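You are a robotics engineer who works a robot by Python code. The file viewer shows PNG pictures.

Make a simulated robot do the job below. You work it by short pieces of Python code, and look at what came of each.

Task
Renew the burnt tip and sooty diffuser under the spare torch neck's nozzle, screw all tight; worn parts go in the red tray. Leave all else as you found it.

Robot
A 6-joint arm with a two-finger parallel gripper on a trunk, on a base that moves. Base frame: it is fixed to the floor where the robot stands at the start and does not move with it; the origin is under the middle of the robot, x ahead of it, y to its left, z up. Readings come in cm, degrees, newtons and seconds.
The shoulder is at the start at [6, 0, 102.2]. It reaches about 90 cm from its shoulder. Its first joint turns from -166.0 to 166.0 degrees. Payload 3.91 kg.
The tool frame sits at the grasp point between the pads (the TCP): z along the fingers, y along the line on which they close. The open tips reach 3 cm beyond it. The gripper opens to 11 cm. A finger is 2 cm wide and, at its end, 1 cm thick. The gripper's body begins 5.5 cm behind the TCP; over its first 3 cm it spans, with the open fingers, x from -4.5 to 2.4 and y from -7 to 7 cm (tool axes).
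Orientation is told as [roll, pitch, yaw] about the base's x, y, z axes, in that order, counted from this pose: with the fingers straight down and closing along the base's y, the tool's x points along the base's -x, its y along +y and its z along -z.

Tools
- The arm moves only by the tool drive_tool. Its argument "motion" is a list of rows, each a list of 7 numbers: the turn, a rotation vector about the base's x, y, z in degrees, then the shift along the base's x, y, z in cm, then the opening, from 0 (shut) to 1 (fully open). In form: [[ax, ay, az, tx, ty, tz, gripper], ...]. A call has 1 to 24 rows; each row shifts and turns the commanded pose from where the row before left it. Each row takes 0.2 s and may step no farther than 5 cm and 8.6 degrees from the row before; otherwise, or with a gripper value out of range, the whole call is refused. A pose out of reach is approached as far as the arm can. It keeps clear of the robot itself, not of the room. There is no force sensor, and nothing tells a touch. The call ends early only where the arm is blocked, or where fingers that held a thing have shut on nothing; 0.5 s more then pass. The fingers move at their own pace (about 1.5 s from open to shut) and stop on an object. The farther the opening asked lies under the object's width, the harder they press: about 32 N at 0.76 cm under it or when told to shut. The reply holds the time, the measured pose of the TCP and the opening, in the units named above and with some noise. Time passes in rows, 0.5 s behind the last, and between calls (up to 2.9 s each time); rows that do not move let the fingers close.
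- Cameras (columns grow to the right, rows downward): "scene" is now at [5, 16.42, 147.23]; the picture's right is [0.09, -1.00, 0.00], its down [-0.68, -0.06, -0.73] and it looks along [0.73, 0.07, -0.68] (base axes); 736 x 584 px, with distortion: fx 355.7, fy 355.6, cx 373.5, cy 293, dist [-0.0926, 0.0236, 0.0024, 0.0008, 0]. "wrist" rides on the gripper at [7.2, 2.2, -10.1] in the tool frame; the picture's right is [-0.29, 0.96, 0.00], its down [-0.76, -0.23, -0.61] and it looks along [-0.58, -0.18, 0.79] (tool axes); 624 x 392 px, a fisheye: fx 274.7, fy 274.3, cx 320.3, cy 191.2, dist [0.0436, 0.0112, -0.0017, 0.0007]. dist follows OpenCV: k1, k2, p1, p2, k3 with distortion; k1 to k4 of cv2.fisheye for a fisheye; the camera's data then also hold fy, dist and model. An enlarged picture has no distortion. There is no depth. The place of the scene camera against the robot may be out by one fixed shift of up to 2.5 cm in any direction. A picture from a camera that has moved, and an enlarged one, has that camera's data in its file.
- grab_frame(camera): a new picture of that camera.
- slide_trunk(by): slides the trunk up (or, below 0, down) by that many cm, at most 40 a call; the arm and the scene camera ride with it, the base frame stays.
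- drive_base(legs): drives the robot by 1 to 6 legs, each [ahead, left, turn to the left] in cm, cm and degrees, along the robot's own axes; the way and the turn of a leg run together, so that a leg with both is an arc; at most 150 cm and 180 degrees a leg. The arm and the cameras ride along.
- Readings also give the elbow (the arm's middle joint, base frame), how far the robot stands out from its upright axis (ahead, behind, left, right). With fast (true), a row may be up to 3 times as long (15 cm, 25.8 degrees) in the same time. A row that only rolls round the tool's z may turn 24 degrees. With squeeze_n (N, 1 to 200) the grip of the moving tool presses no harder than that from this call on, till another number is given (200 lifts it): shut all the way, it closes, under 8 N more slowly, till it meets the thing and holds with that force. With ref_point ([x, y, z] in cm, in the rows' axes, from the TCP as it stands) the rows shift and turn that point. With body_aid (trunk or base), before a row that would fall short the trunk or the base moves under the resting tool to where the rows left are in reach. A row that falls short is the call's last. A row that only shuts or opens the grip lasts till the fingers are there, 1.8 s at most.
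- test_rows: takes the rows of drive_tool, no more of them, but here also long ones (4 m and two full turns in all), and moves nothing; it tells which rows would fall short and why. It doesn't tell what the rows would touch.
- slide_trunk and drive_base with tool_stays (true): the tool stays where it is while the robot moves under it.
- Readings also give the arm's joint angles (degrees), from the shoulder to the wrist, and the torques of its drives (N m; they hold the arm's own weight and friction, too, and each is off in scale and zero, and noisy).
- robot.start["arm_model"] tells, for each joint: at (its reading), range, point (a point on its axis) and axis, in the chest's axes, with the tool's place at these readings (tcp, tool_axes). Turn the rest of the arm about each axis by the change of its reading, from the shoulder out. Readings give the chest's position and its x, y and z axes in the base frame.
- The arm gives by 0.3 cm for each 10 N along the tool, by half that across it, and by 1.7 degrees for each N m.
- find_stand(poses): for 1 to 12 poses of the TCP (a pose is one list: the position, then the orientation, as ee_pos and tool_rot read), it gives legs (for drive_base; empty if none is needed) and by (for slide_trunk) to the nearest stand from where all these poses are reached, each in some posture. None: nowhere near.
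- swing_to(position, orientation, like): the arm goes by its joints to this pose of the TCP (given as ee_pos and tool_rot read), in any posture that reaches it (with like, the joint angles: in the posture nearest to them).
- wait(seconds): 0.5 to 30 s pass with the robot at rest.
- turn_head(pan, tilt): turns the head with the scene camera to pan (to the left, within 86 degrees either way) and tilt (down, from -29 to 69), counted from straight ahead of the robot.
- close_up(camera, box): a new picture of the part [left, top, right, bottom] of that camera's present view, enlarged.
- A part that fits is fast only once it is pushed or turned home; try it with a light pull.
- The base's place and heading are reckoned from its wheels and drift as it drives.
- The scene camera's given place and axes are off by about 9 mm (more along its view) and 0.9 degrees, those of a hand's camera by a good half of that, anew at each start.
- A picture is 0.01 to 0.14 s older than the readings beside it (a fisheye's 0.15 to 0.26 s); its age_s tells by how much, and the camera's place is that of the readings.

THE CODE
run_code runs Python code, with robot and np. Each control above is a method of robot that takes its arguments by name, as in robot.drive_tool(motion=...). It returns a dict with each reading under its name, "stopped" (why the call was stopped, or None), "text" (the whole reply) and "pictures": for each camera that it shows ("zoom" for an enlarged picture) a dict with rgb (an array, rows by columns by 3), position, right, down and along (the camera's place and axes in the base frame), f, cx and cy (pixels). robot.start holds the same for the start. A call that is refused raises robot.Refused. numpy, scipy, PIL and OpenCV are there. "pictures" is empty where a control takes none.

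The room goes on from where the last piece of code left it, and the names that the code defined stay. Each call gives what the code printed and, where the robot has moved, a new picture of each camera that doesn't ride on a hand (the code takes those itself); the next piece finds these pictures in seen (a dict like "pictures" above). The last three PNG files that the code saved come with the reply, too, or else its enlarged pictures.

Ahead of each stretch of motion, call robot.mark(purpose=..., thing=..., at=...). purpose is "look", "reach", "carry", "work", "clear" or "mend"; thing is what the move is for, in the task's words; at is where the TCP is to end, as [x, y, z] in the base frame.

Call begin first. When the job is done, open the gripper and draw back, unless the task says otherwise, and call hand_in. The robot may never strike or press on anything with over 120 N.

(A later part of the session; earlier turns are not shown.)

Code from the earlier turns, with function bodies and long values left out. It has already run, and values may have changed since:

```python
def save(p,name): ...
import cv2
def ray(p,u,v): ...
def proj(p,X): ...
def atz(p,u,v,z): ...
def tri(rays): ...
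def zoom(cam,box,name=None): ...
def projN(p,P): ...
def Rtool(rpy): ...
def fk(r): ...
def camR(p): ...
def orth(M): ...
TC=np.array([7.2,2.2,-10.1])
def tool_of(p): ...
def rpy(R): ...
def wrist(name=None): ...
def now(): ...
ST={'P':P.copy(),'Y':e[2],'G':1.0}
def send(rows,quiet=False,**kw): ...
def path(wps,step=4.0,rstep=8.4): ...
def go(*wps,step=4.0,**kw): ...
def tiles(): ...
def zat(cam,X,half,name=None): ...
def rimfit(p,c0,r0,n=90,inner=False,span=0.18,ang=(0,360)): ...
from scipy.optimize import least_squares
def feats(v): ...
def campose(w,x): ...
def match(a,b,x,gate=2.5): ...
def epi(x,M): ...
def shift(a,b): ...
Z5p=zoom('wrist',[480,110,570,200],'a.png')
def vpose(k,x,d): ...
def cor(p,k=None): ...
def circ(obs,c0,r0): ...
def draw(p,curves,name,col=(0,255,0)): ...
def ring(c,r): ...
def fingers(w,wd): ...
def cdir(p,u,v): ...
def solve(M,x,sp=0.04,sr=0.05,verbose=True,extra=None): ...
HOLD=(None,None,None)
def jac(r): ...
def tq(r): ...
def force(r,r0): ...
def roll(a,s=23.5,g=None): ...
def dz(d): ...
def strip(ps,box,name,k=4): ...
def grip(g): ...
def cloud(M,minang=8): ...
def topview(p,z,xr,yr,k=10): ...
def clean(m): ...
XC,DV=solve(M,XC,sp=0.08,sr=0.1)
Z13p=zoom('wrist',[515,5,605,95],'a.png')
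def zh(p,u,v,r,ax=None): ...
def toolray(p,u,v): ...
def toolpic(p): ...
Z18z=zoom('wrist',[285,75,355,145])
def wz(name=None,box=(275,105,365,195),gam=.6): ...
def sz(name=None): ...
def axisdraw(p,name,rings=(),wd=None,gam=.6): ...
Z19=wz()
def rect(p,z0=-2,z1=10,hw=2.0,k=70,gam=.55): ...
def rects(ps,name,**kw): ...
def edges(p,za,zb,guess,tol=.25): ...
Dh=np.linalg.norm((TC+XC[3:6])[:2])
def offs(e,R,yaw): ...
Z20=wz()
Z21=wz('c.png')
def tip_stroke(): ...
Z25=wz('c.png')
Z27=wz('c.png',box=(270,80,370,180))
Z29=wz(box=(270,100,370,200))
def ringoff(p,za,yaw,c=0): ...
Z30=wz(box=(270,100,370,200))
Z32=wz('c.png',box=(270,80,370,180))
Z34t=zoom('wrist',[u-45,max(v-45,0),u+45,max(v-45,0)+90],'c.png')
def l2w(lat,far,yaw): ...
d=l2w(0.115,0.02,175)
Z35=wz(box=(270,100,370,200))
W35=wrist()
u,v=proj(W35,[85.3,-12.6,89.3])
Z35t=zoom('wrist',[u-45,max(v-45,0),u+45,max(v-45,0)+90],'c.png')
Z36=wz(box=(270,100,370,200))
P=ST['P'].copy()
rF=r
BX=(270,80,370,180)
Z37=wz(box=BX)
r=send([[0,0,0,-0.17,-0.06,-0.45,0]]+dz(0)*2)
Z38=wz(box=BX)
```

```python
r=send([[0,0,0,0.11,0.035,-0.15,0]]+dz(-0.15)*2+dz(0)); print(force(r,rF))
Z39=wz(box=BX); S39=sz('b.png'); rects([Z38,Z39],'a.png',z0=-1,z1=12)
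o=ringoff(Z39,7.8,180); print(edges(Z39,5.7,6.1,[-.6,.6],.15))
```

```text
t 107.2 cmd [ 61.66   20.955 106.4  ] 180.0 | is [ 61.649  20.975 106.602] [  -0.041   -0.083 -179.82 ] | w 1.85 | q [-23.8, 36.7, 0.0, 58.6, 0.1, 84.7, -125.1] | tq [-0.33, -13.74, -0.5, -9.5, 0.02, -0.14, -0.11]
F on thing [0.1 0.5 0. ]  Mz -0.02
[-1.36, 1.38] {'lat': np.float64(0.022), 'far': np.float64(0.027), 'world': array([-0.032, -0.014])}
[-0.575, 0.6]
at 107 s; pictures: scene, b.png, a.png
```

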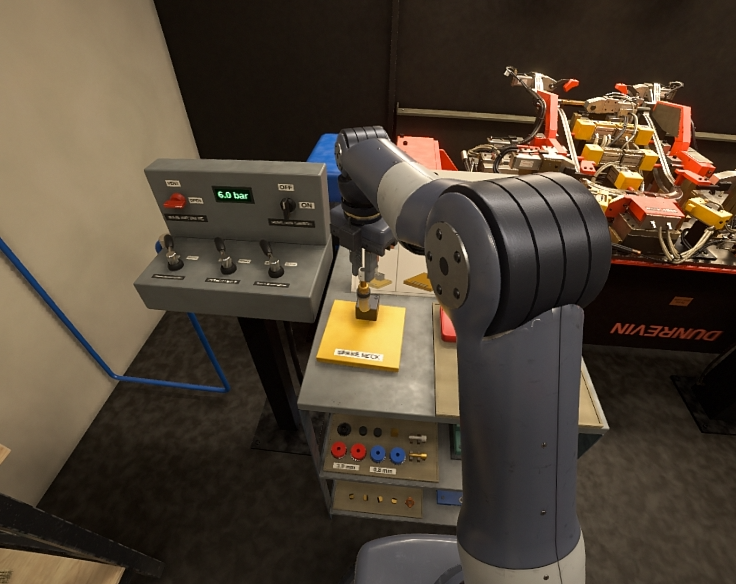

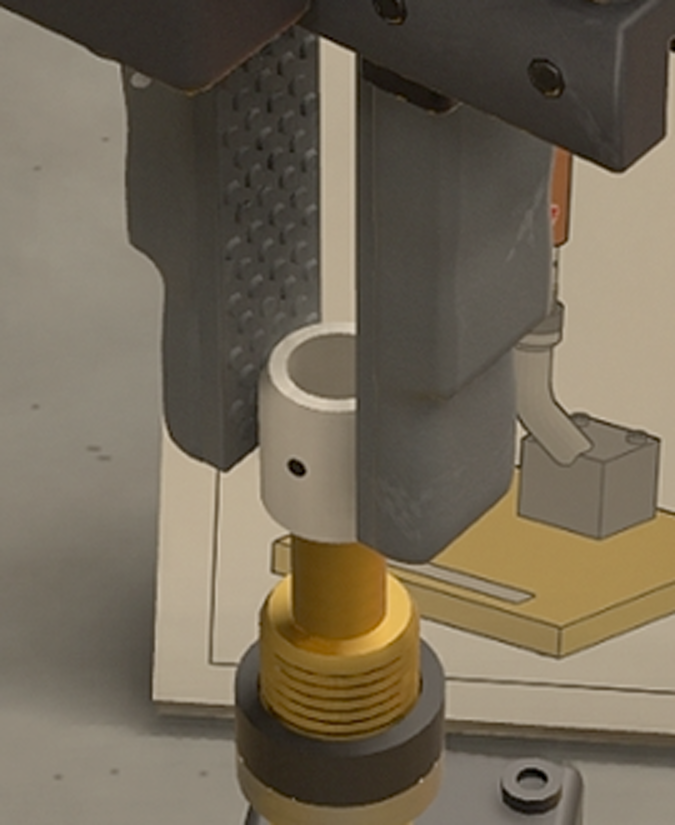

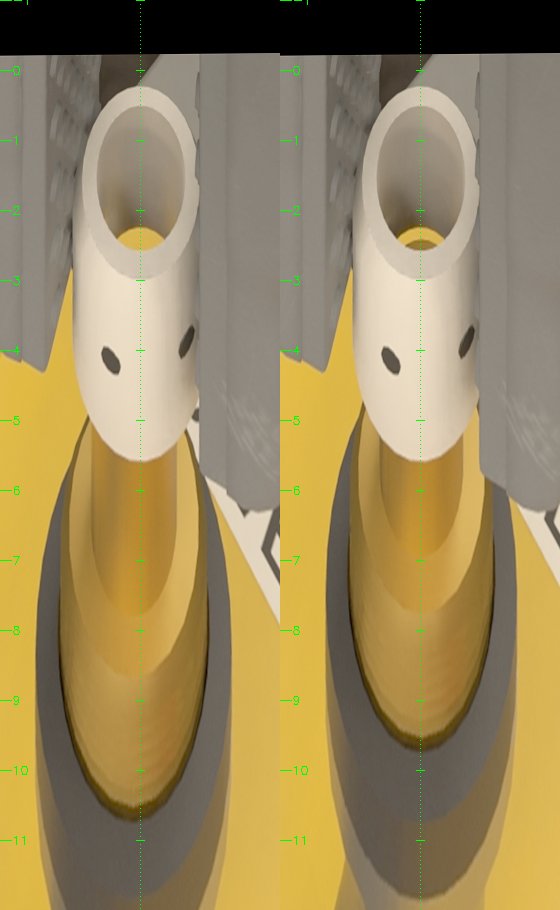

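```python
def Fz(r,r0):
    J=jac(r); d=tq(r)-tq(r0); w=1/np.array([.15,.4,.25,.15,.15])
    return np.linalg.lstsq(J[:5,:3]*w[:,None],(d[:5]+J[:5,5]*d[5])*w,rcond=None)[0][2]
robot.mark(purpose='work',thing='new diffuser',at=[61.67,20.96,104.3])
for z in (105.9,104.5,104.25,104.1):
    r=go(([61.67,20.96,z],None,None,0.3)); print(force(r,rF))
    if Fz(r,rF)<-3.5: break
Z40=wz(box=(270,100,370,200)); S40=sz('b.png'); rects([Z30,Z40],'a.png',z0=-1,z1=10)
```

```text
t 107.9 cmd [ 61.67  20.96 105.9 ] 180.0 | is [ 61.665  20.908 106.021] [   0.028   -0.098 -179.787] | w 1.85 | q [-23.8, 36.9, 0.0, 59.2, 0.1, 83.9, -125.1] | tq [-0.35, -14.09, -0.36, -9.12, 0.05, -0.19, -0.13]
F on thing [-0.1  0.2 -0.1]  Mz -0.00
t 109.2 cmd [ 61.67  20.96 104.5 ] 180.0 | is [ 61.595  20.978 104.511] [   0.022   -0.093 -179.779] | w 1.85 | q [-23.8, 37.4, 0.0, 60.8, 0.1, 81.8, -125.1] | tq [-0.34, -14.43, -0.28, -9.22, 0.02, -0.19, -0.09]
F on thing [-0.2  0.1  0.4]  Mz -0.04
t 109.7 cmd [ 61.67  20.96 104.25] 180.0 | is [ 61.59   20.966 104.504] [  -0.079   -0.009 -179.779] | w 1.85 | q [-23.8, 37.4, 0.0, 60.9, 0.1, 81.6, -125.1] | tq [-0.41, -12.53, -0.4, -7.52, -0.02, -0.12, -0.09]
F on thing [-0.7 -0.4 -3.7]  Mz -0.04
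at 110 s; pictures: scene, b.png, a.png
```

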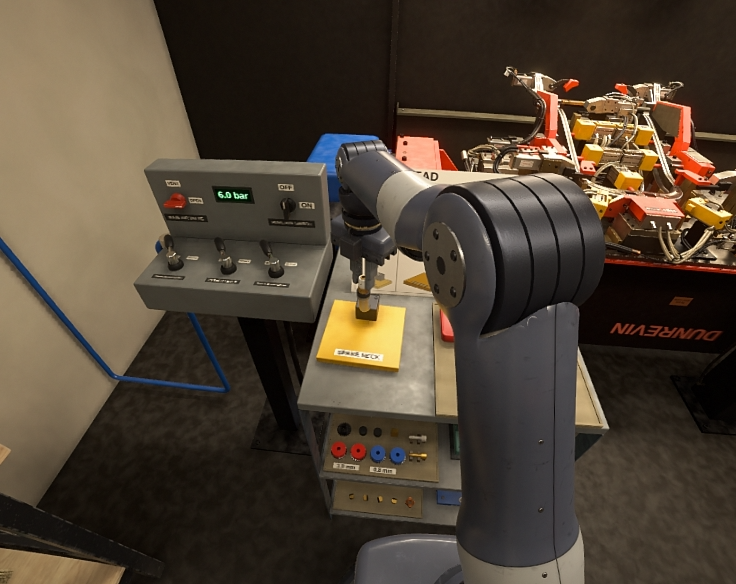

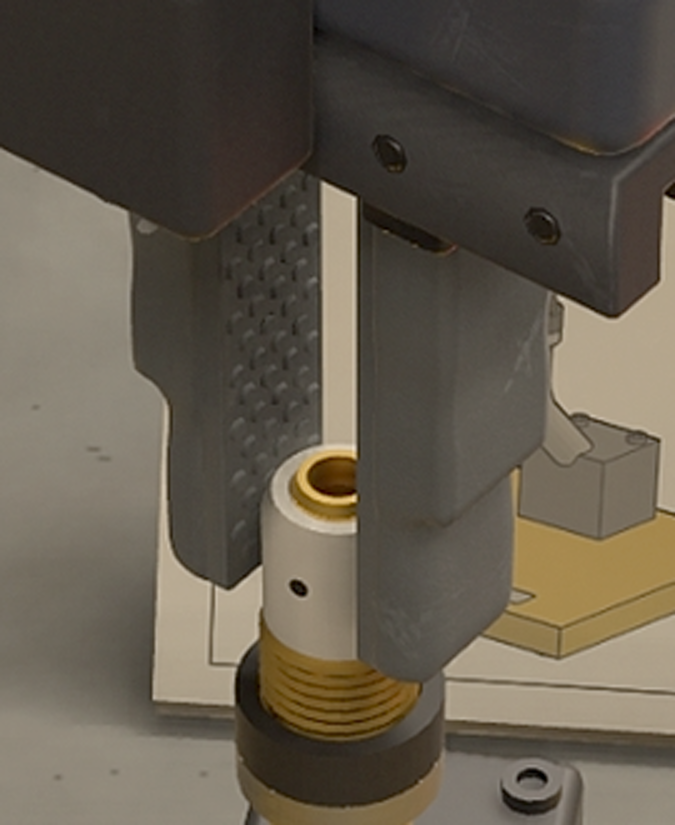

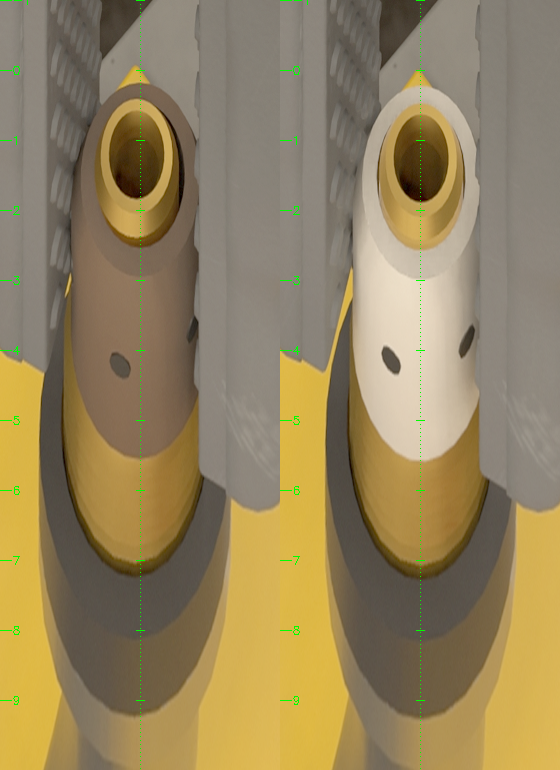

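```python
a,b=cor(Z34t),cor(Z35t)
print(tri([ray(a,304.5,359),ray(b,326,342),ray(cor(Z5p,5),467,397),ray(cor(Z13p,13),412,487)]))
print(atz(a,304.5,359,90.75),atz(b,326,342,90.75))
for p,cs,z in [(a,[(211,357),(227,290),(293,260)],89.55),(b,[(194,334),(218,246),(306,208)],89.55),(b,[(137,273),(158,196),(232,162)],87.75),(a,[(174,321),(189,260),(245,232)],87.75)]:
    q=[atz(p,*c,z) for c in cs]
    print([ (round(np.degrees(np.arctan2(*(q[i+1]-q[i])[[1,0]]))%60,1),round(np.linalg.norm(q[i+1]-q[i]),3)) for i in range(2)],'centre',q[0]+q[2]-q[1])
```

```text
(array([ 85.221, -12.391,  90.875]), [0.087, 0.09, 0.054, 0.029])
[ 85.16  -12.333  90.75 ] [ 85.266 -12.447  90.75 ]
[(np.float64(32.0), np.float64(0.549)), (np.float64(31.6), np.float64(0.597))] centre [ 85.169 -12.372  89.55 ]
[(np.float64(32.5), np.float64(0.586)), (np.float64(31.3), np.float64(0.615))] centre [ 85.251 -12.488  89.55 ]
[(np.float64(30.7), np.float64(0.572)), (np.float64(32.1), np.float64(0.598))] centre [ 85.309 -12.454  87.75 ]
[(np.float64(30.4), np.float64(0.551)), (np.float64(33.3), np.float64(0.574))] centre [ 85.185 -12.332  87.75 ]
at 110 s; pictures: none, as the robot has not moved
```

```python
robot.mark(purpose='clear',thing='new diffuser',at=[61.67,20.96,108.5])
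r=send([[0,0,0,0,0,0.08,0.29]]+grip(0.29),quiet=True)
r=go(([61.67,20.96,108.5],None,None,2.2),quiet=True); S41=sz('b.png')
robot.mark(purpose='reach',thing='new tip',at=[85.2,-12.4,91.3])
r=go(([64.5,17.5,109],176,0.2),([83.5,-10,99],153,None),([85.2,-12.36,95],151.7,None),HOLD,HOLD); rF=r
W42=wrist(); Z42=wz('c.png',box=BX); rects([Z18z,Z42],'a.png',z0=2,z1=12)
```

```text
t 115.0 cmd [ 85.2  -12.36  95.  ] 151.7 | is [ 85.078 -12.36   95.218] [ -0.027   0.026 151.508] | w 2.19 | q [20.8, 45.2, 0.0, 64.8, 0.0, 69.9, -141.1] | tq [-0.58, -14.88, -0.45, -8.83, 0.0, -0.08, -0.06]
at 115 s; pictures: scene, b.png, c.png, a.png
```

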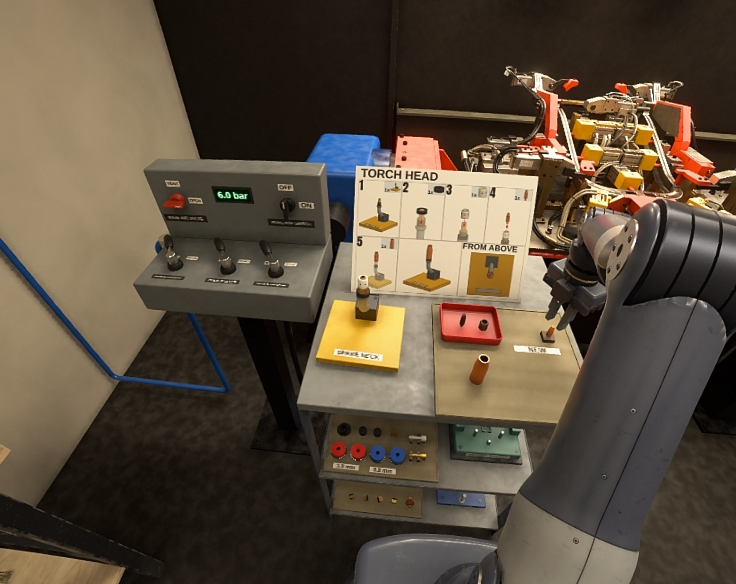

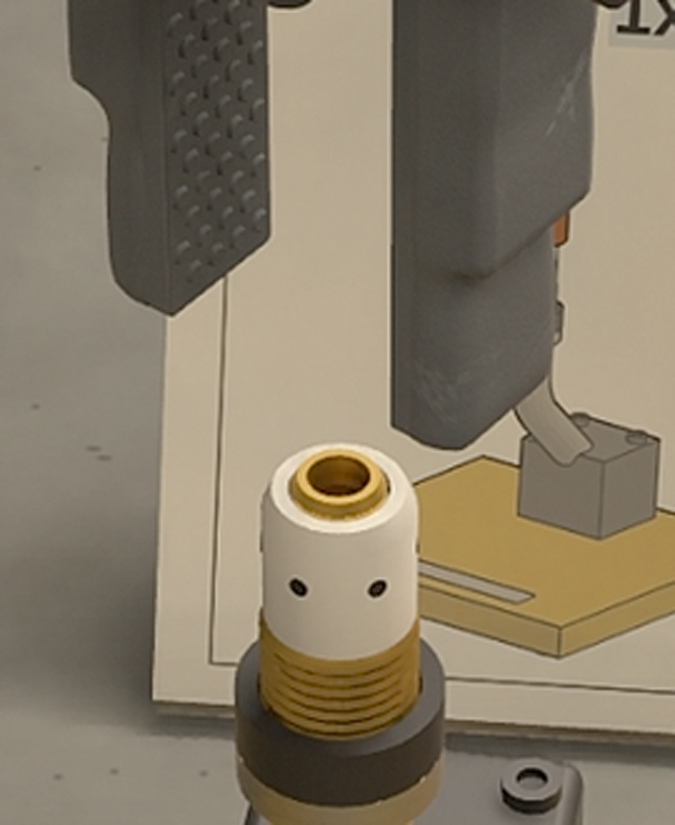

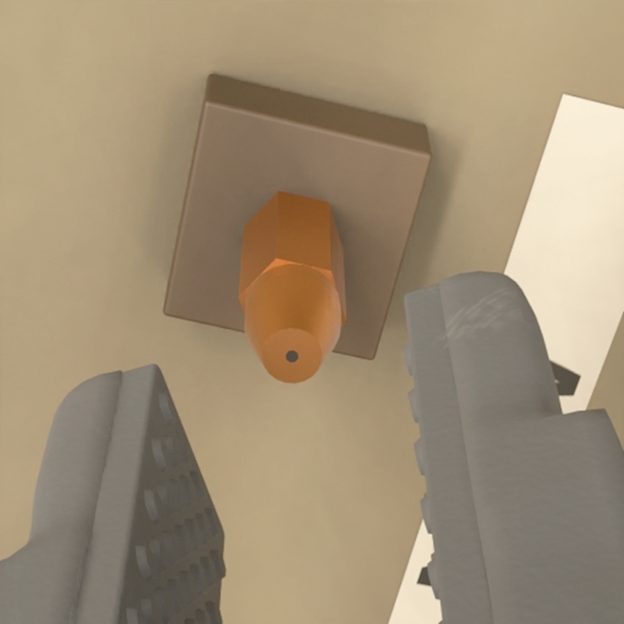

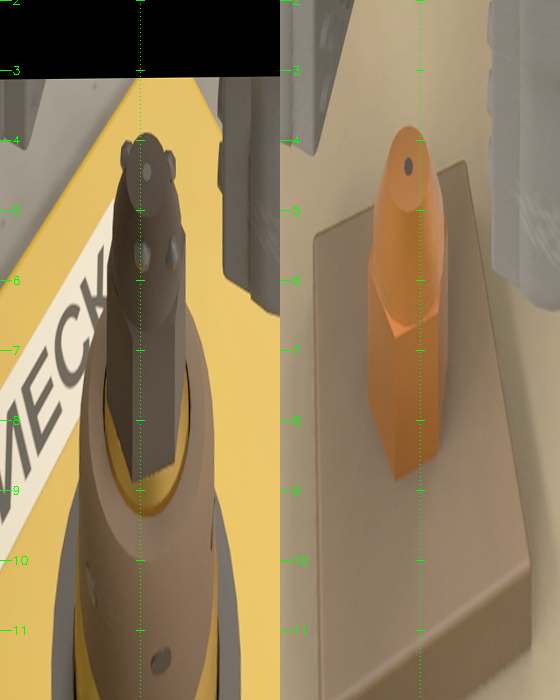

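```python
d=l2w(-0.165,-0.03,151.7); print(d)
P=ST['P']+0.7*d; P[2]=91.25
r=go((P,None,0.17,1.3),HOLD,HOLD); rF=r
Z43=wz('c.png'); rects([Z19,Z20,Z43],'a.png',z0=-1,z1=8,k=90)
t=toolpic(Z42); print([atz(t,*c,7.4) for c in [(206,102),(430,155),(373,358),(164,314)]])
```

```text
[0.138 0.096 0.   ]
t 116.1 cmd [ 85.296 -12.293  91.25 ] 151.7 | is [ 85.239 -12.358  91.358] [ -0.054   0.033 151.528] | w 1.86 | q [20.8, 48.1, 0.0, 66.8, 0.0, 65.1, -141.1] | tq [-0.68, -15.94, -0.41, -7.88, 0.03, -0.18, -0.06]
[array([ 1.789, -0.621,  7.4  ]), array([0.52 , 1.576, 7.4  ]), array([-1.675,  0.315,  7.4  ]), array([-0.41 , -1.905,  7.4  ])]
at 116 s; pictures: scene, c.png, a.png
```

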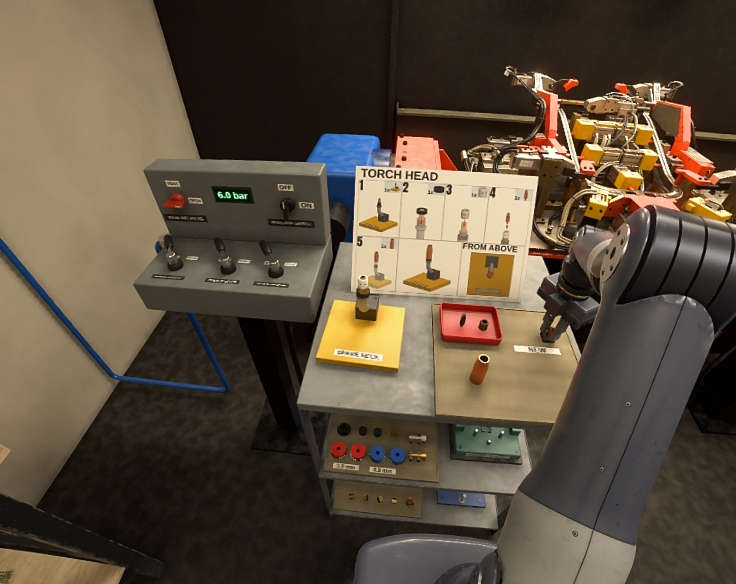

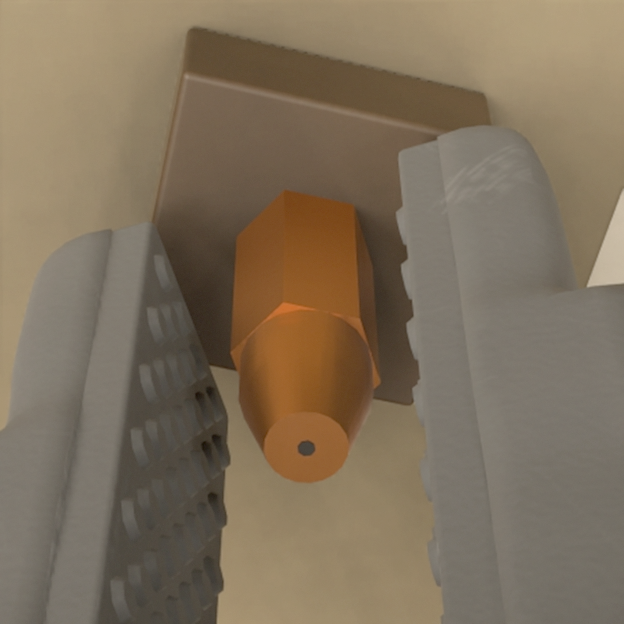

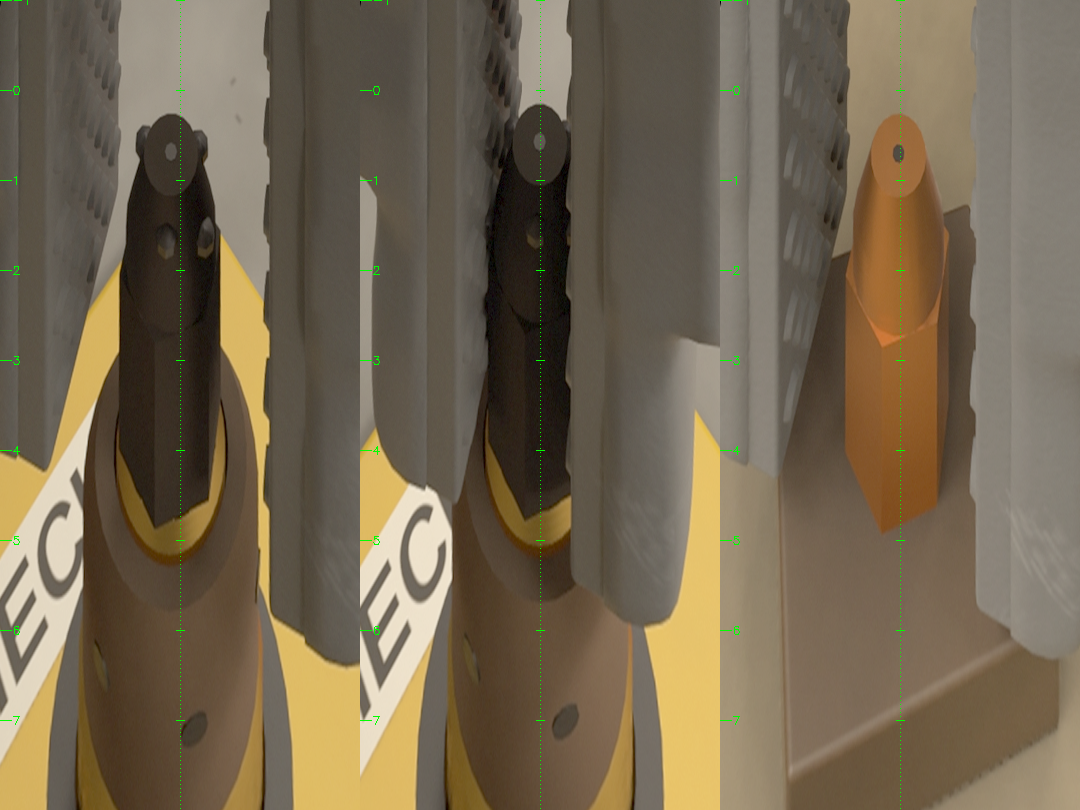

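```python
def hexfit(e):
    def f(z):
        lat,far,a=z; an=np.radians(a+np.array([-60,0,60,120])); x=lat+.577*np.sin(an); y=Dh+far-.577*np.cos(an)
        return x/y*Dh-np.array(e)
    s=least_squares(f,[0,0,-17]); return s.x,s.fun
e19=edges(Z19,2.9,3.7,[-.675,-.28,.33],.05)+edges(Z19,1.8,2.4,[.44],.05); e43=edges(Z43,2.95,3.8,[-.6,-.2,.42],.05)+edges(Z43,1.8,2.8,[.54],.05)
print(e19,hexfit(e19)); print(e43,hexfit(e43))
for p,c in ((Z19,(294,449)),(Z21,(308,457)),(Z43,(306,447))):
    pts,el=rimfit(p,c,(42,36),span=.15); t=toolpic(p); q=np.array([atz(t,u,v,0.57)[:2] for u,v in pts])
    s=least_squares(lambda z:np.linalg.norm(q-z[:2],axis=1)-z[2],[0,0,.3],loss='cauchy',f_scale=.004); print(s.x)
Z43s=zoom('scene',[505,295,600,370],'b.png')
```

```text
[-0.685, -0.285, 0.32, 0.445] (array([ -0.107,  -0.062, -15.313]), array([-0.   ,  0.001, -0.001,  0.   ]))
[-0.61, -0.205, 0.405, 0.535] (array([ -0.026,  -0.142, -16.101]), array([ 0.   , -0.001,  0.001, -0.   ]))
[ 0.108 -0.078  0.295]
[0.01  0.    0.299]
[0.091 0.003 0.299]
at 116 s; pictures: b.png
```

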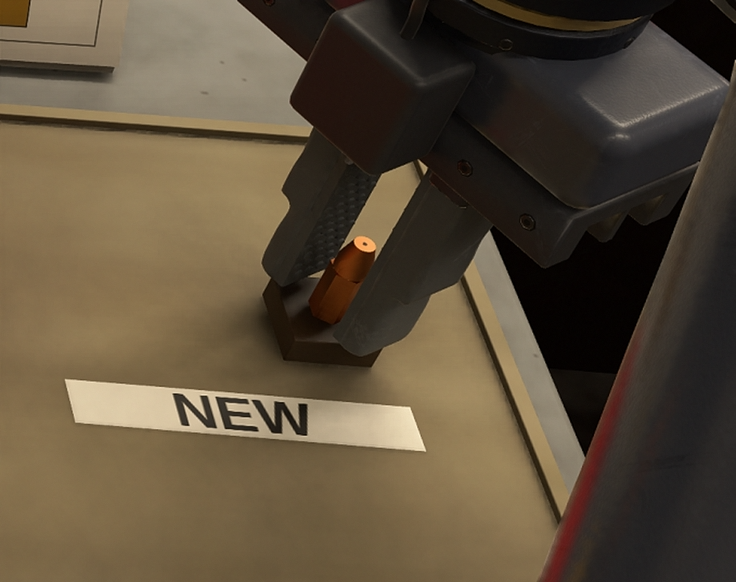

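```python
def topfit(p,z=0.57,guess=None):
    t=toolpic(p); c=proj(t,[0,0,z]) if guess is None else guess
    # find the dark bore near the guess
    g=cv2.GaussianBlur(p['rgb'][...,0].astype(np.float32),(0,0),3); x0_,y0_=int(c[0]),int(c[1]); w=g[y0_-25:y0_+25,x0_-20:x0_+20]; j,i=np.unravel_index(w.argmin(),w.shape); c=(x0_-20+i,y0_-25+j)
    s_=np.linalg.norm(proj(t,[-.087,.287,z])-proj(t,[0,0,z]))
    pts,el=rimfit(p,c,(s_,s_*.85),span=.15); q=np.array([atz(t,u,v,z)[:2] for u,v in pts])
    return least_squares(lambda z:np.linalg.norm(q-z[:2],axis=1)-z[2],[0,0,.3],loss='cauchy',f_scale=.004).x
r=send([[0,0,0,0.07,-0.035,0,0.14]]+grip(0)+grip(0),squeeze_n=200); print(force(r,rF))
Z44=wz(); print(topfit(Z44))
robot.mark(purpose='carry',thing='new tip',at=[61.68,20.96,107.1])
P=ST['P'].copy()
r=go(([P[0],P[1],93.5],None,None,0.6)); print(force(r,rF))
Z45=wz('c.png'); print(topfit(Z45)); rects([Z27,Z44,Z45],'a.png',z0=-1,z1=8,k=90); Z45s=zoom('scene',[505,295,600,370],'b.png')
```

```text
t 117.1 cmd [ 85.366 -12.328  91.25 ] 151.7 | is [ 85.172 -12.481  91.551] [ -0.05   -0.068 151.645] | w 1.03 | q [21.0, 48.2, 0.0, 66.6, 0.1, 65.3, -141.3] | tq [0.55, -15.09, -0.51, -7.28, -0.23, -0.15, -0.14]
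F on thing [ 0.2 -2.3 -1.6]  Mz 0.08
[0.044 0.01  0.298]
t 118.3 cmd [ 85.366 -12.328  93.5  ] 151.7 | is [ 85.272 -12.402  93.564] [  0.056   0.11  151.529] | w 1.03 | q [20.8, 46.6, 0.0, 65.3, 0.0, 68.1, -141.1] | tq [-0.65, -15.13, -0.42, -8.83, 0.01, -0.09, -0.06]
F on thing [ 1.1  0.1 -0.1]  Mz -0.00
[0.043 0.01  0.299]
at 118 s; pictures: scene, c.png, a.png, b.png
```

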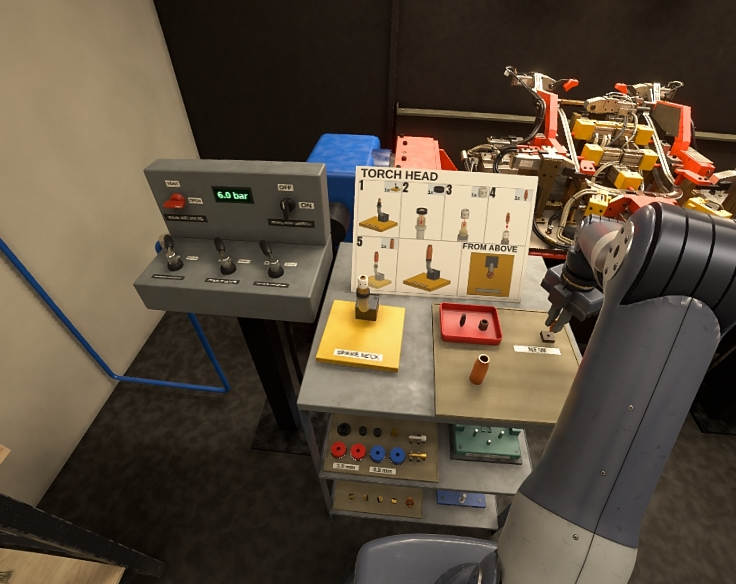

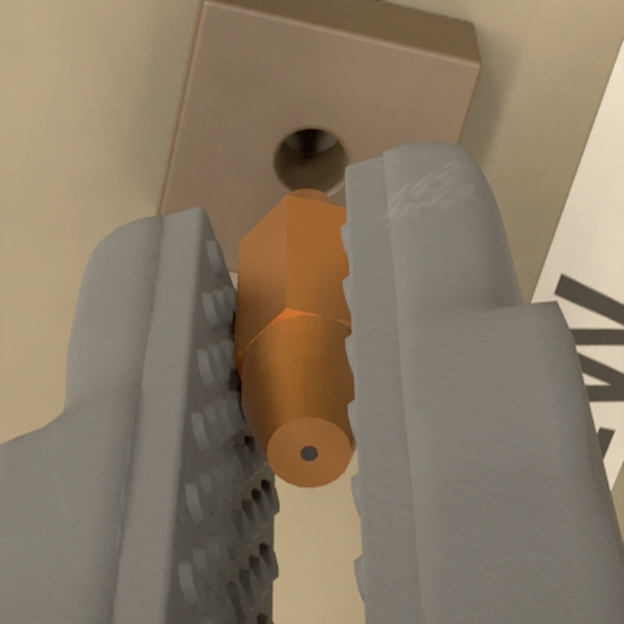

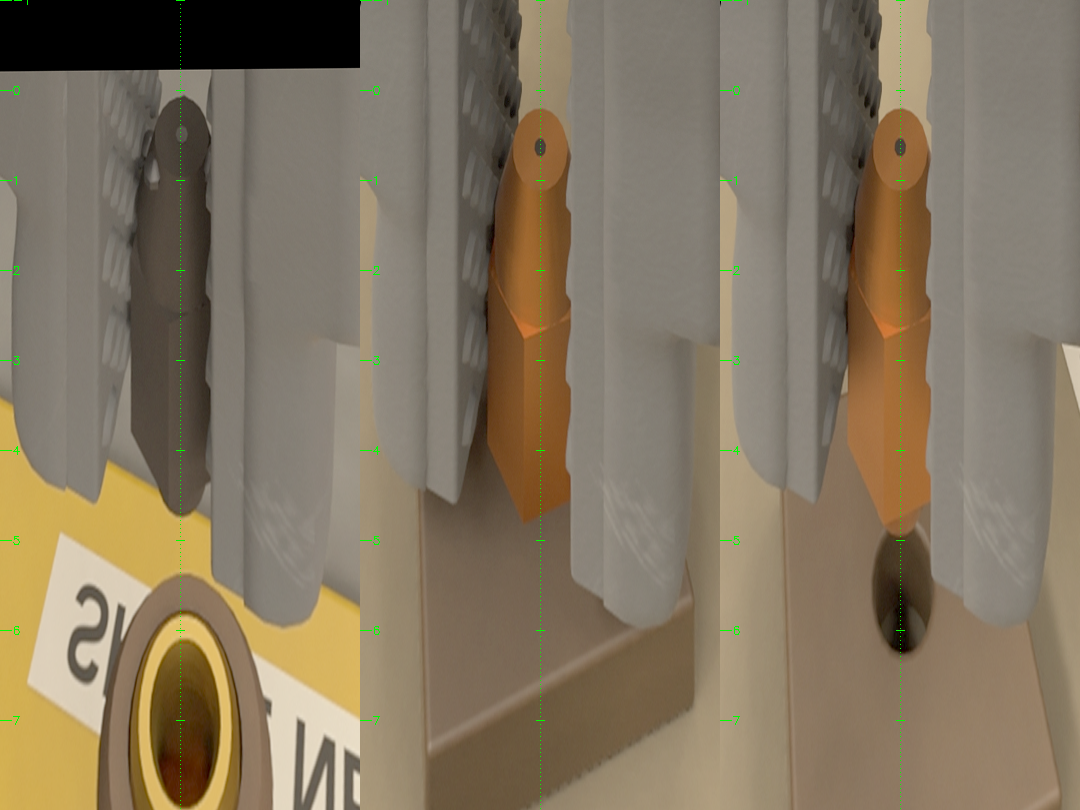

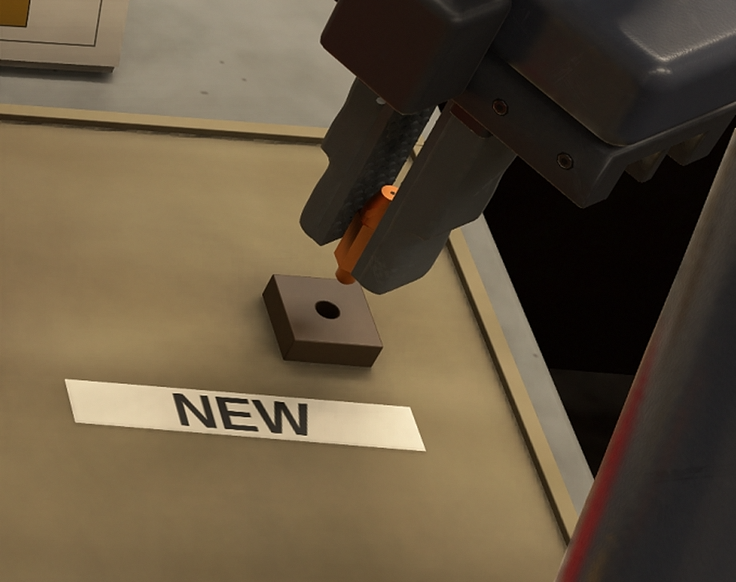

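```python
r=go(([82,-7.5,101.5],165,None),([65.5,15.5,110.5],207,None),([61.68,20.96,110],215,None),([61.68,20.96,107.9],215,None,1),HOLD,HOLD); rF=r
Z46=wz(box=BX); S46=sz('b.png'); rects([Z27,Z46],'a.png',z0=-1,z1=12)
o=ringoff(Z46,9.2,215)
```

```text
t 122.8 cmd [ 61.68  20.96 107.9 ] 215.0 | is [ 61.541  20.914 107.981] [   0.146   -0.053 -144.902] | w 1.03 | q [-24.0, 36.3, 0.0, 56.8, -0.1, 87.0, -159.8] | tq [-0.21, -14.38, -0.42, -9.14, 0.03, -0.19, -0.12]
[-1.33, 1.45] {'lat': np.float64(0.07), 'far': np.float64(-0.073), 'world': array([ 0.091, -0.043])}
at 123 s; pictures: scene, b.png, a.png
```

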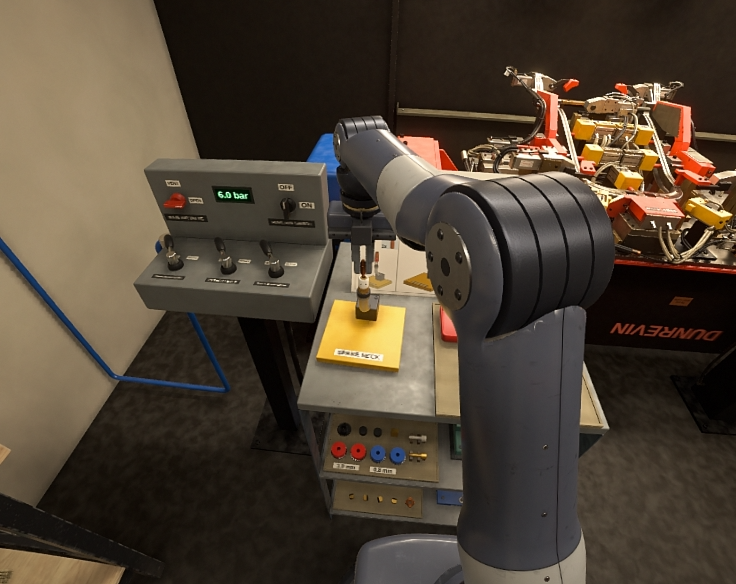

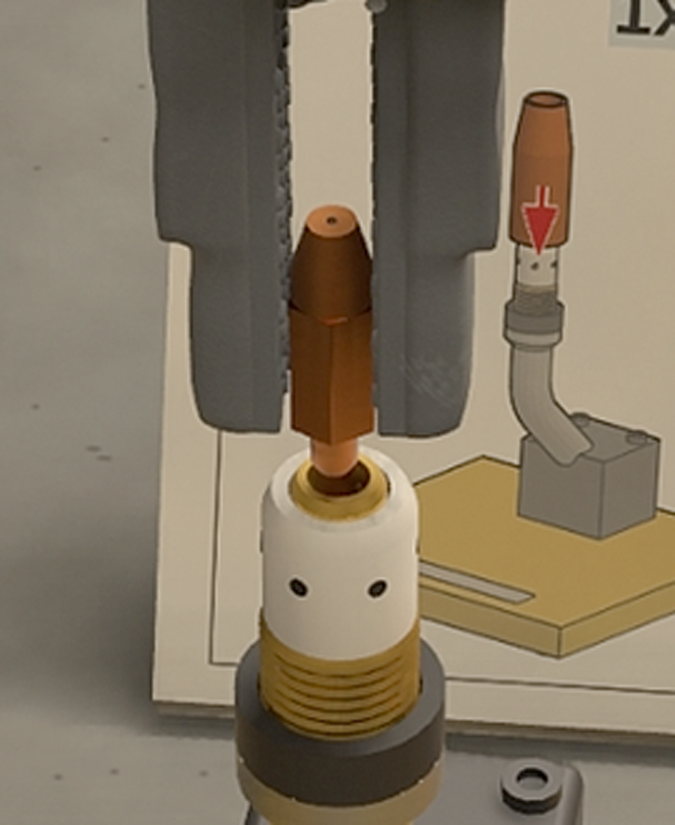

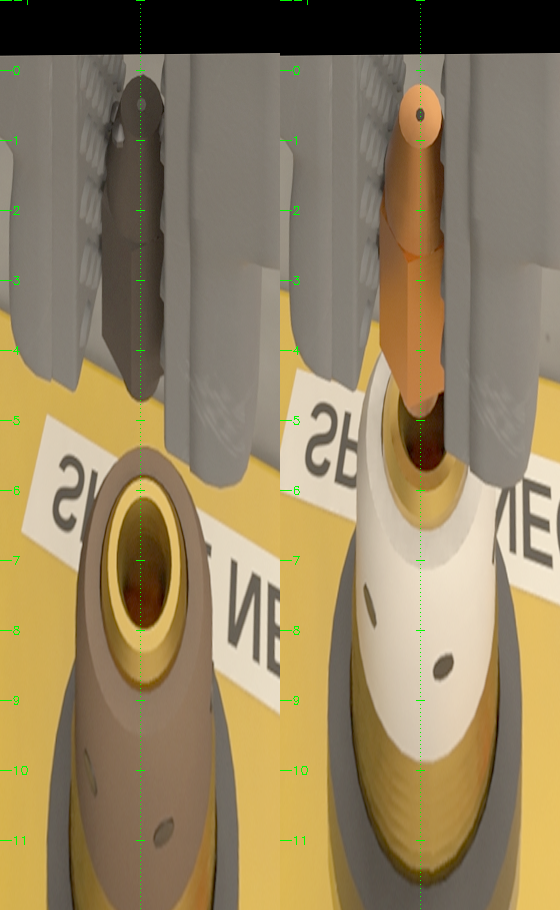

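```python
r=send([[0,0,0,0.04,-0.015,-0.2,0]]+dz(-0.2)+dz(-0.15)+dz(0)); print(force(r,rF))
Z47=wz(box=BX); S47=sz('c.png'); o=ringoff(Z47,8.7,215)
if Fz(r,rF)>-2.5:
    for z in (107.1,106.95,106.8):
        r=go(([ST['P'][0],ST['P'][1],z],None,None,0.15),HOLD); print(force(r,rF))
        if Fz(r,rF)<-2.5: break
Z48=wz(box=BX); S48=sz('b.png'); rects([Z25,Z47,Z48],'a.png',z0=-1,z1=12)
o=ringoff(Z48,8.3,215)
```

```text
t 123.6 cmd [ 61.72   20.945 107.35 ] 215.0 | is [ 61.735  20.754 107.436] [   0.217   -0.112 -144.792] | w 1.03 | q [-23.9, 36.6, 0.0, 57.2, -0.1, 86.3, -159.9] | tq [-0.32, -13.77, -0.46, -9.15, 0.04, -0.24, -0.12]
F on thing [ 0.2  0.5 -0.7]  Mz -0.00
[-1.355, 1.375] {'lat': np.float64(0.022), 'far': np.float64(0.053), 'world': array([-0.043, -0.038])}
t 124.3 cmd [ 61.72   20.945 107.1  ] 215.0 | is [ 61.708  20.871 107.342] [   0.094   -0.043 -144.894] | w 1.03 | q [-23.9, 36.6, 0.0, 57.6, 0.0, 85.9, -159.9] | tq [-0.18, -12.81, -0.53, -9.18, -0.08, -0.25, -0.08]
F on thing [ 0.7  0.9 -1.8]  Mz -0.04
t 124.8 cmd [ 61.72   20.945 106.95 ] 215.0 | is [ 61.713  20.877 107.336] [   0.092   -0.079 -144.891] | w 1.03 | q [-23.9, 36.7, 0.0, 57.5, 0.0, 86.0, -160.0] | tq [0.03, -12.19, -0.37, -8.36, -0.13, -0.54, -0.1]
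F on thing [ 1.4  1.2 -3.9]  Mz -0.02
[-1.4, 1.35] {'lat': np.float64(-0.012), 'far': np.float64(0.002), 'world': array([-0.005,  0.01 ])}
at 125 s; pictures: scene, c.png, b.png, a.png
```

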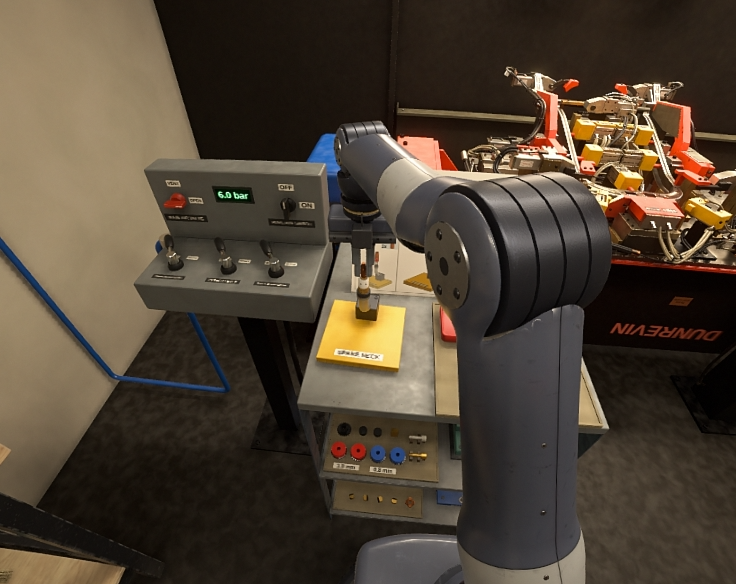

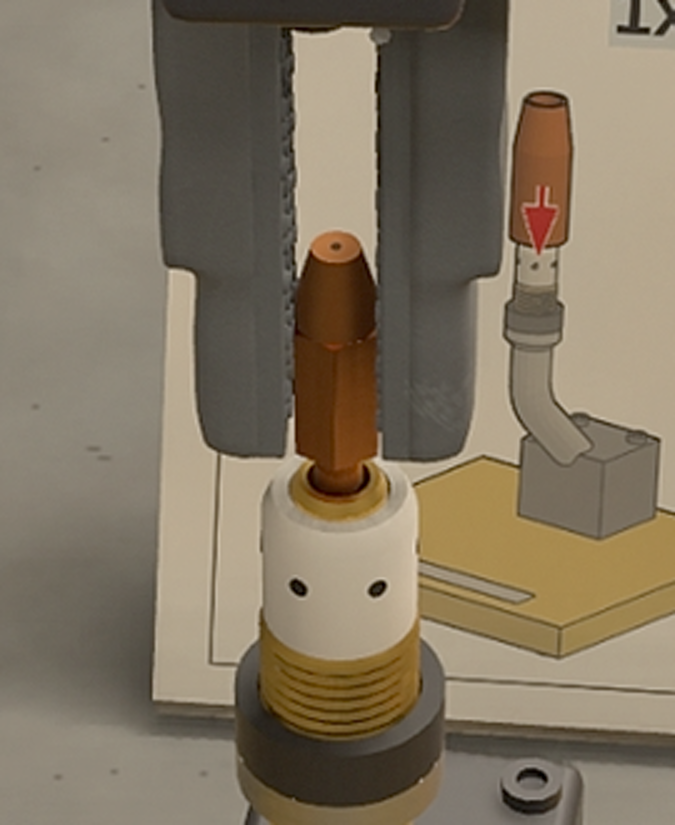

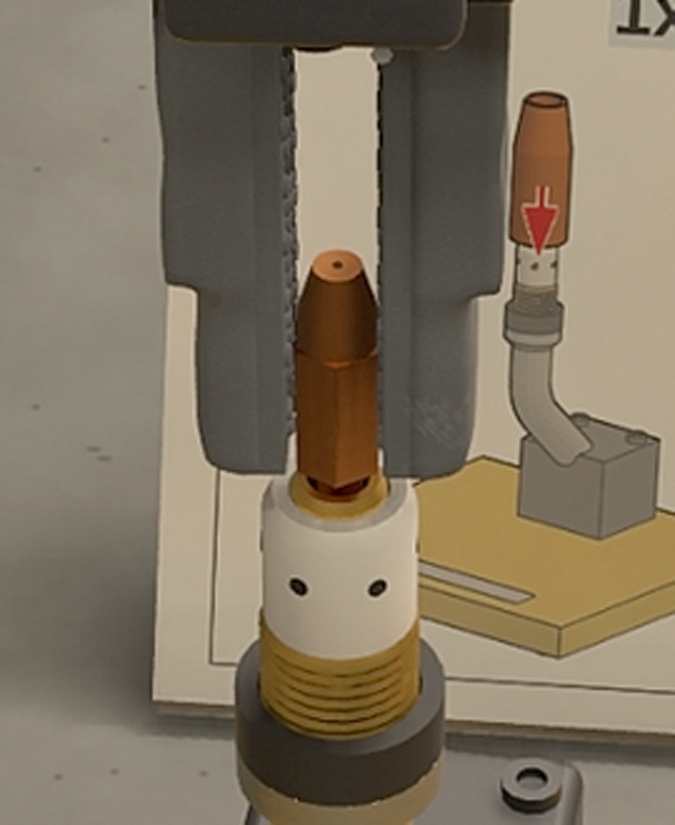

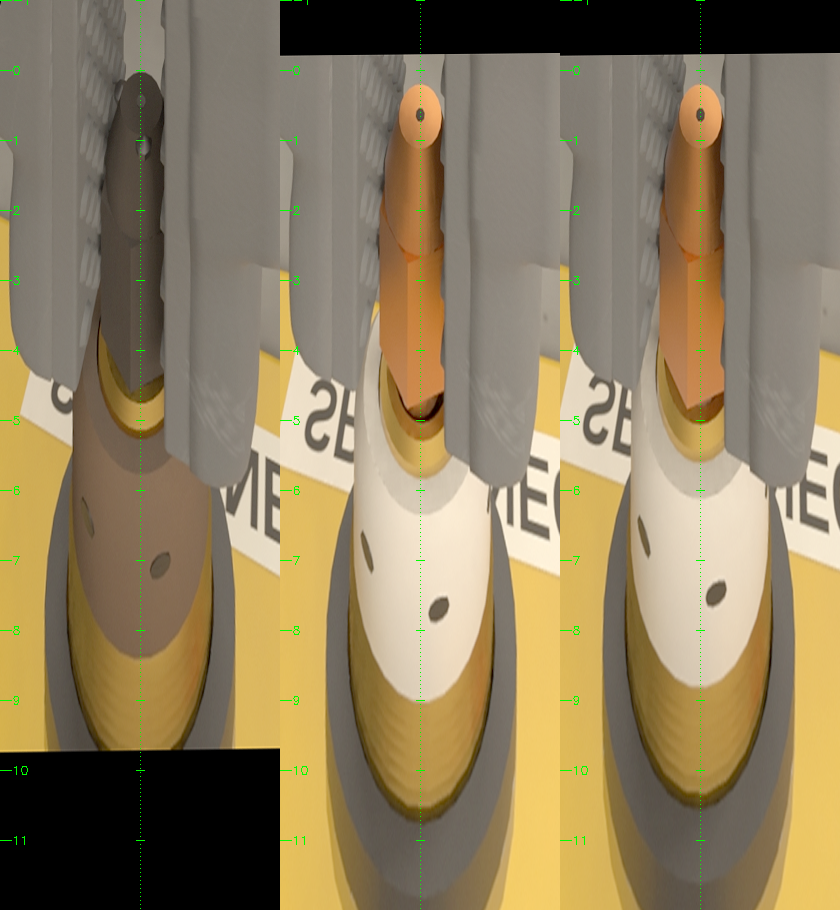

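```python
robot.mark(purpose='work',thing='new tip',at=[61.7,20.94,106.8])
def tipy(S):
    im=S['rgb'][190:240,350:382].astype(np.float32); g=cv2.resize(im[...,0],None,fx=8,fy=8,interpolation=cv2.INTER_CUBIC)
    d=cv2.GaussianBlur(g,(0,0),8)-cv2.GaussianBlur(g,(0,0),20); d[:, :80]=0; d[:,170:]=0; j,i=np.unravel_index(d.argmin(),d.shape); return 350+i/8,190+j/8
r=send([[0,0,-8,-0.02,-0.01,-0.02,0]]+roll(-52,13)+roll(-240)+dz(0)); print(force(r,rF))
Z49=wz(box=BX); S49=sz('b.png'); rects([Z48,Z49],'a.png',z0=-1,z1=10); print(tipy(S48),tipy(S49))
```

```text
t 128.5 cmd [ 61.7    20.935 106.93 ] -85.0 | is [ 61.646  20.79  107.202] [  0.004  -0.098 -85.406] | w 1.03 | q [-23.8, 36.6, 0.0, 57.8, -0.1, 85.7, 140.6] | tq [-0.33, -12.58, -0.39, -7.36, -0.02, -0.17, -0.09]
F on thing [-0.6 -0.4 -4.2]  Mz -0.03
(np.float64(365.0), np.float64(216.0)) (np.float64(360.0), np.float64(219.0))
at 128 s; pictures: scene, b.png, a.png
```

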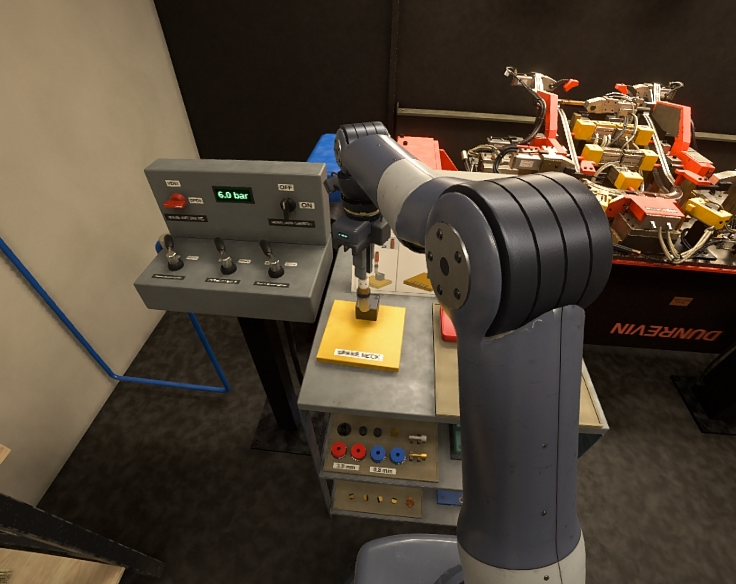

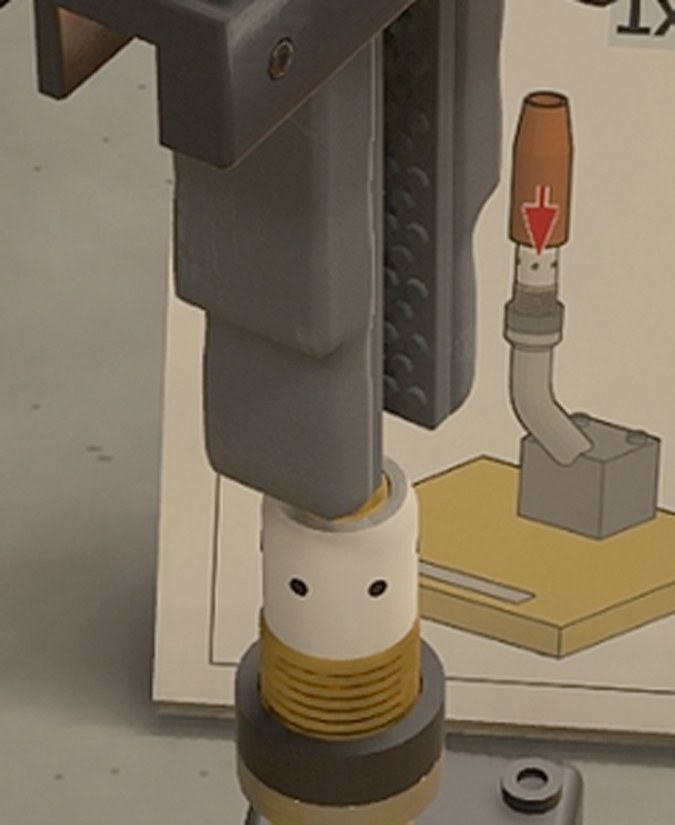

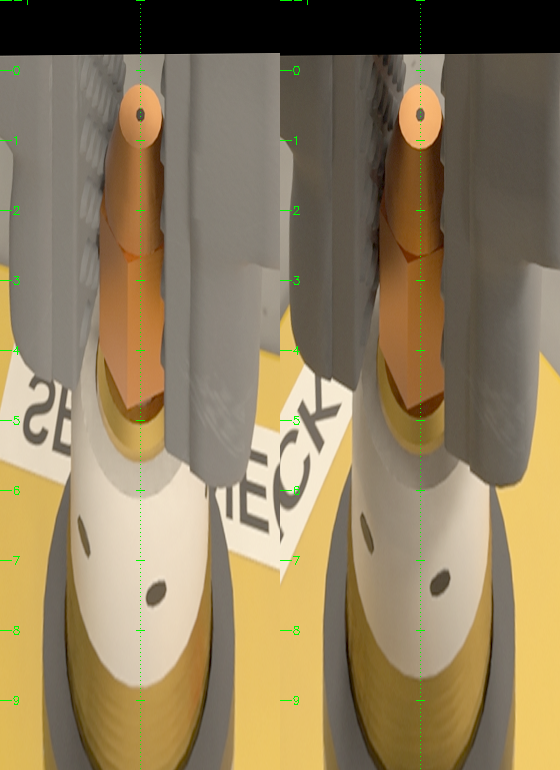

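```python
r=send(grip(0.19)+roll(300,g=0.19)+grip(0.19)); rF=r
Z50=wz(box=BX); S50=sz('b.png'); print(tipy(S50))
r=send(grip(0)+grip(0)); print(force(r,rF))
r=send([[0,0,-8,0,0,-0.08,0]]+roll(-292)+dz(0)); print(force(r,rF))
Z51=wz(box=BX); rects([Z49,Z50,Z51],'a.png',z0=-1,z1=10)
```

```text
t 132.1 cmd [ 61.7    20.935 106.93 ] 215.0 | is [ 61.643  20.914 107.064] [   0.019   -0.194 -145.029] | w 2.12 | q [-23.8, 36.6, 0.0, 57.9, 0.0, 85.6, -159.8] | tq [-0.6, -13.58, -0.38, -9.6, -0.03, -0.11, -0.07]
(np.float64(365.125), np.float64(218.375))
t 133.1 cmd [ 61.7    20.935 106.93 ] 215.0 | is [ 61.718  20.791 106.959] [   0.113   -0.103 -144.963] | w 1.01 | q [-23.8, 36.6, 0.0, 57.9, 0.1, 85.5, -159.8] | tq [0.15, -13.86, -0.5, -8.93, -0.18, -0.05, -0.09]
F on thing [ 0.6 -1.6 -0.4]  Mz 0.02
t 136.3 cmd [ 61.7    20.935 106.85 ] -85.0 | is [ 61.68   20.879 106.824] [ -0.091  -0.16  -85.097] | w 1.01 | q [-23.8, 36.8, 0.0, 57.9, 0.0, 85.4, 140.3] | tq [-0.87, -13.87, -0.34, -11.33, 0.14, -0.51, -0.09]
F on thing [1.2 2.6 1.9]  Mz 0.02
at 136 s; pictures: scene, b.png, a.png
```

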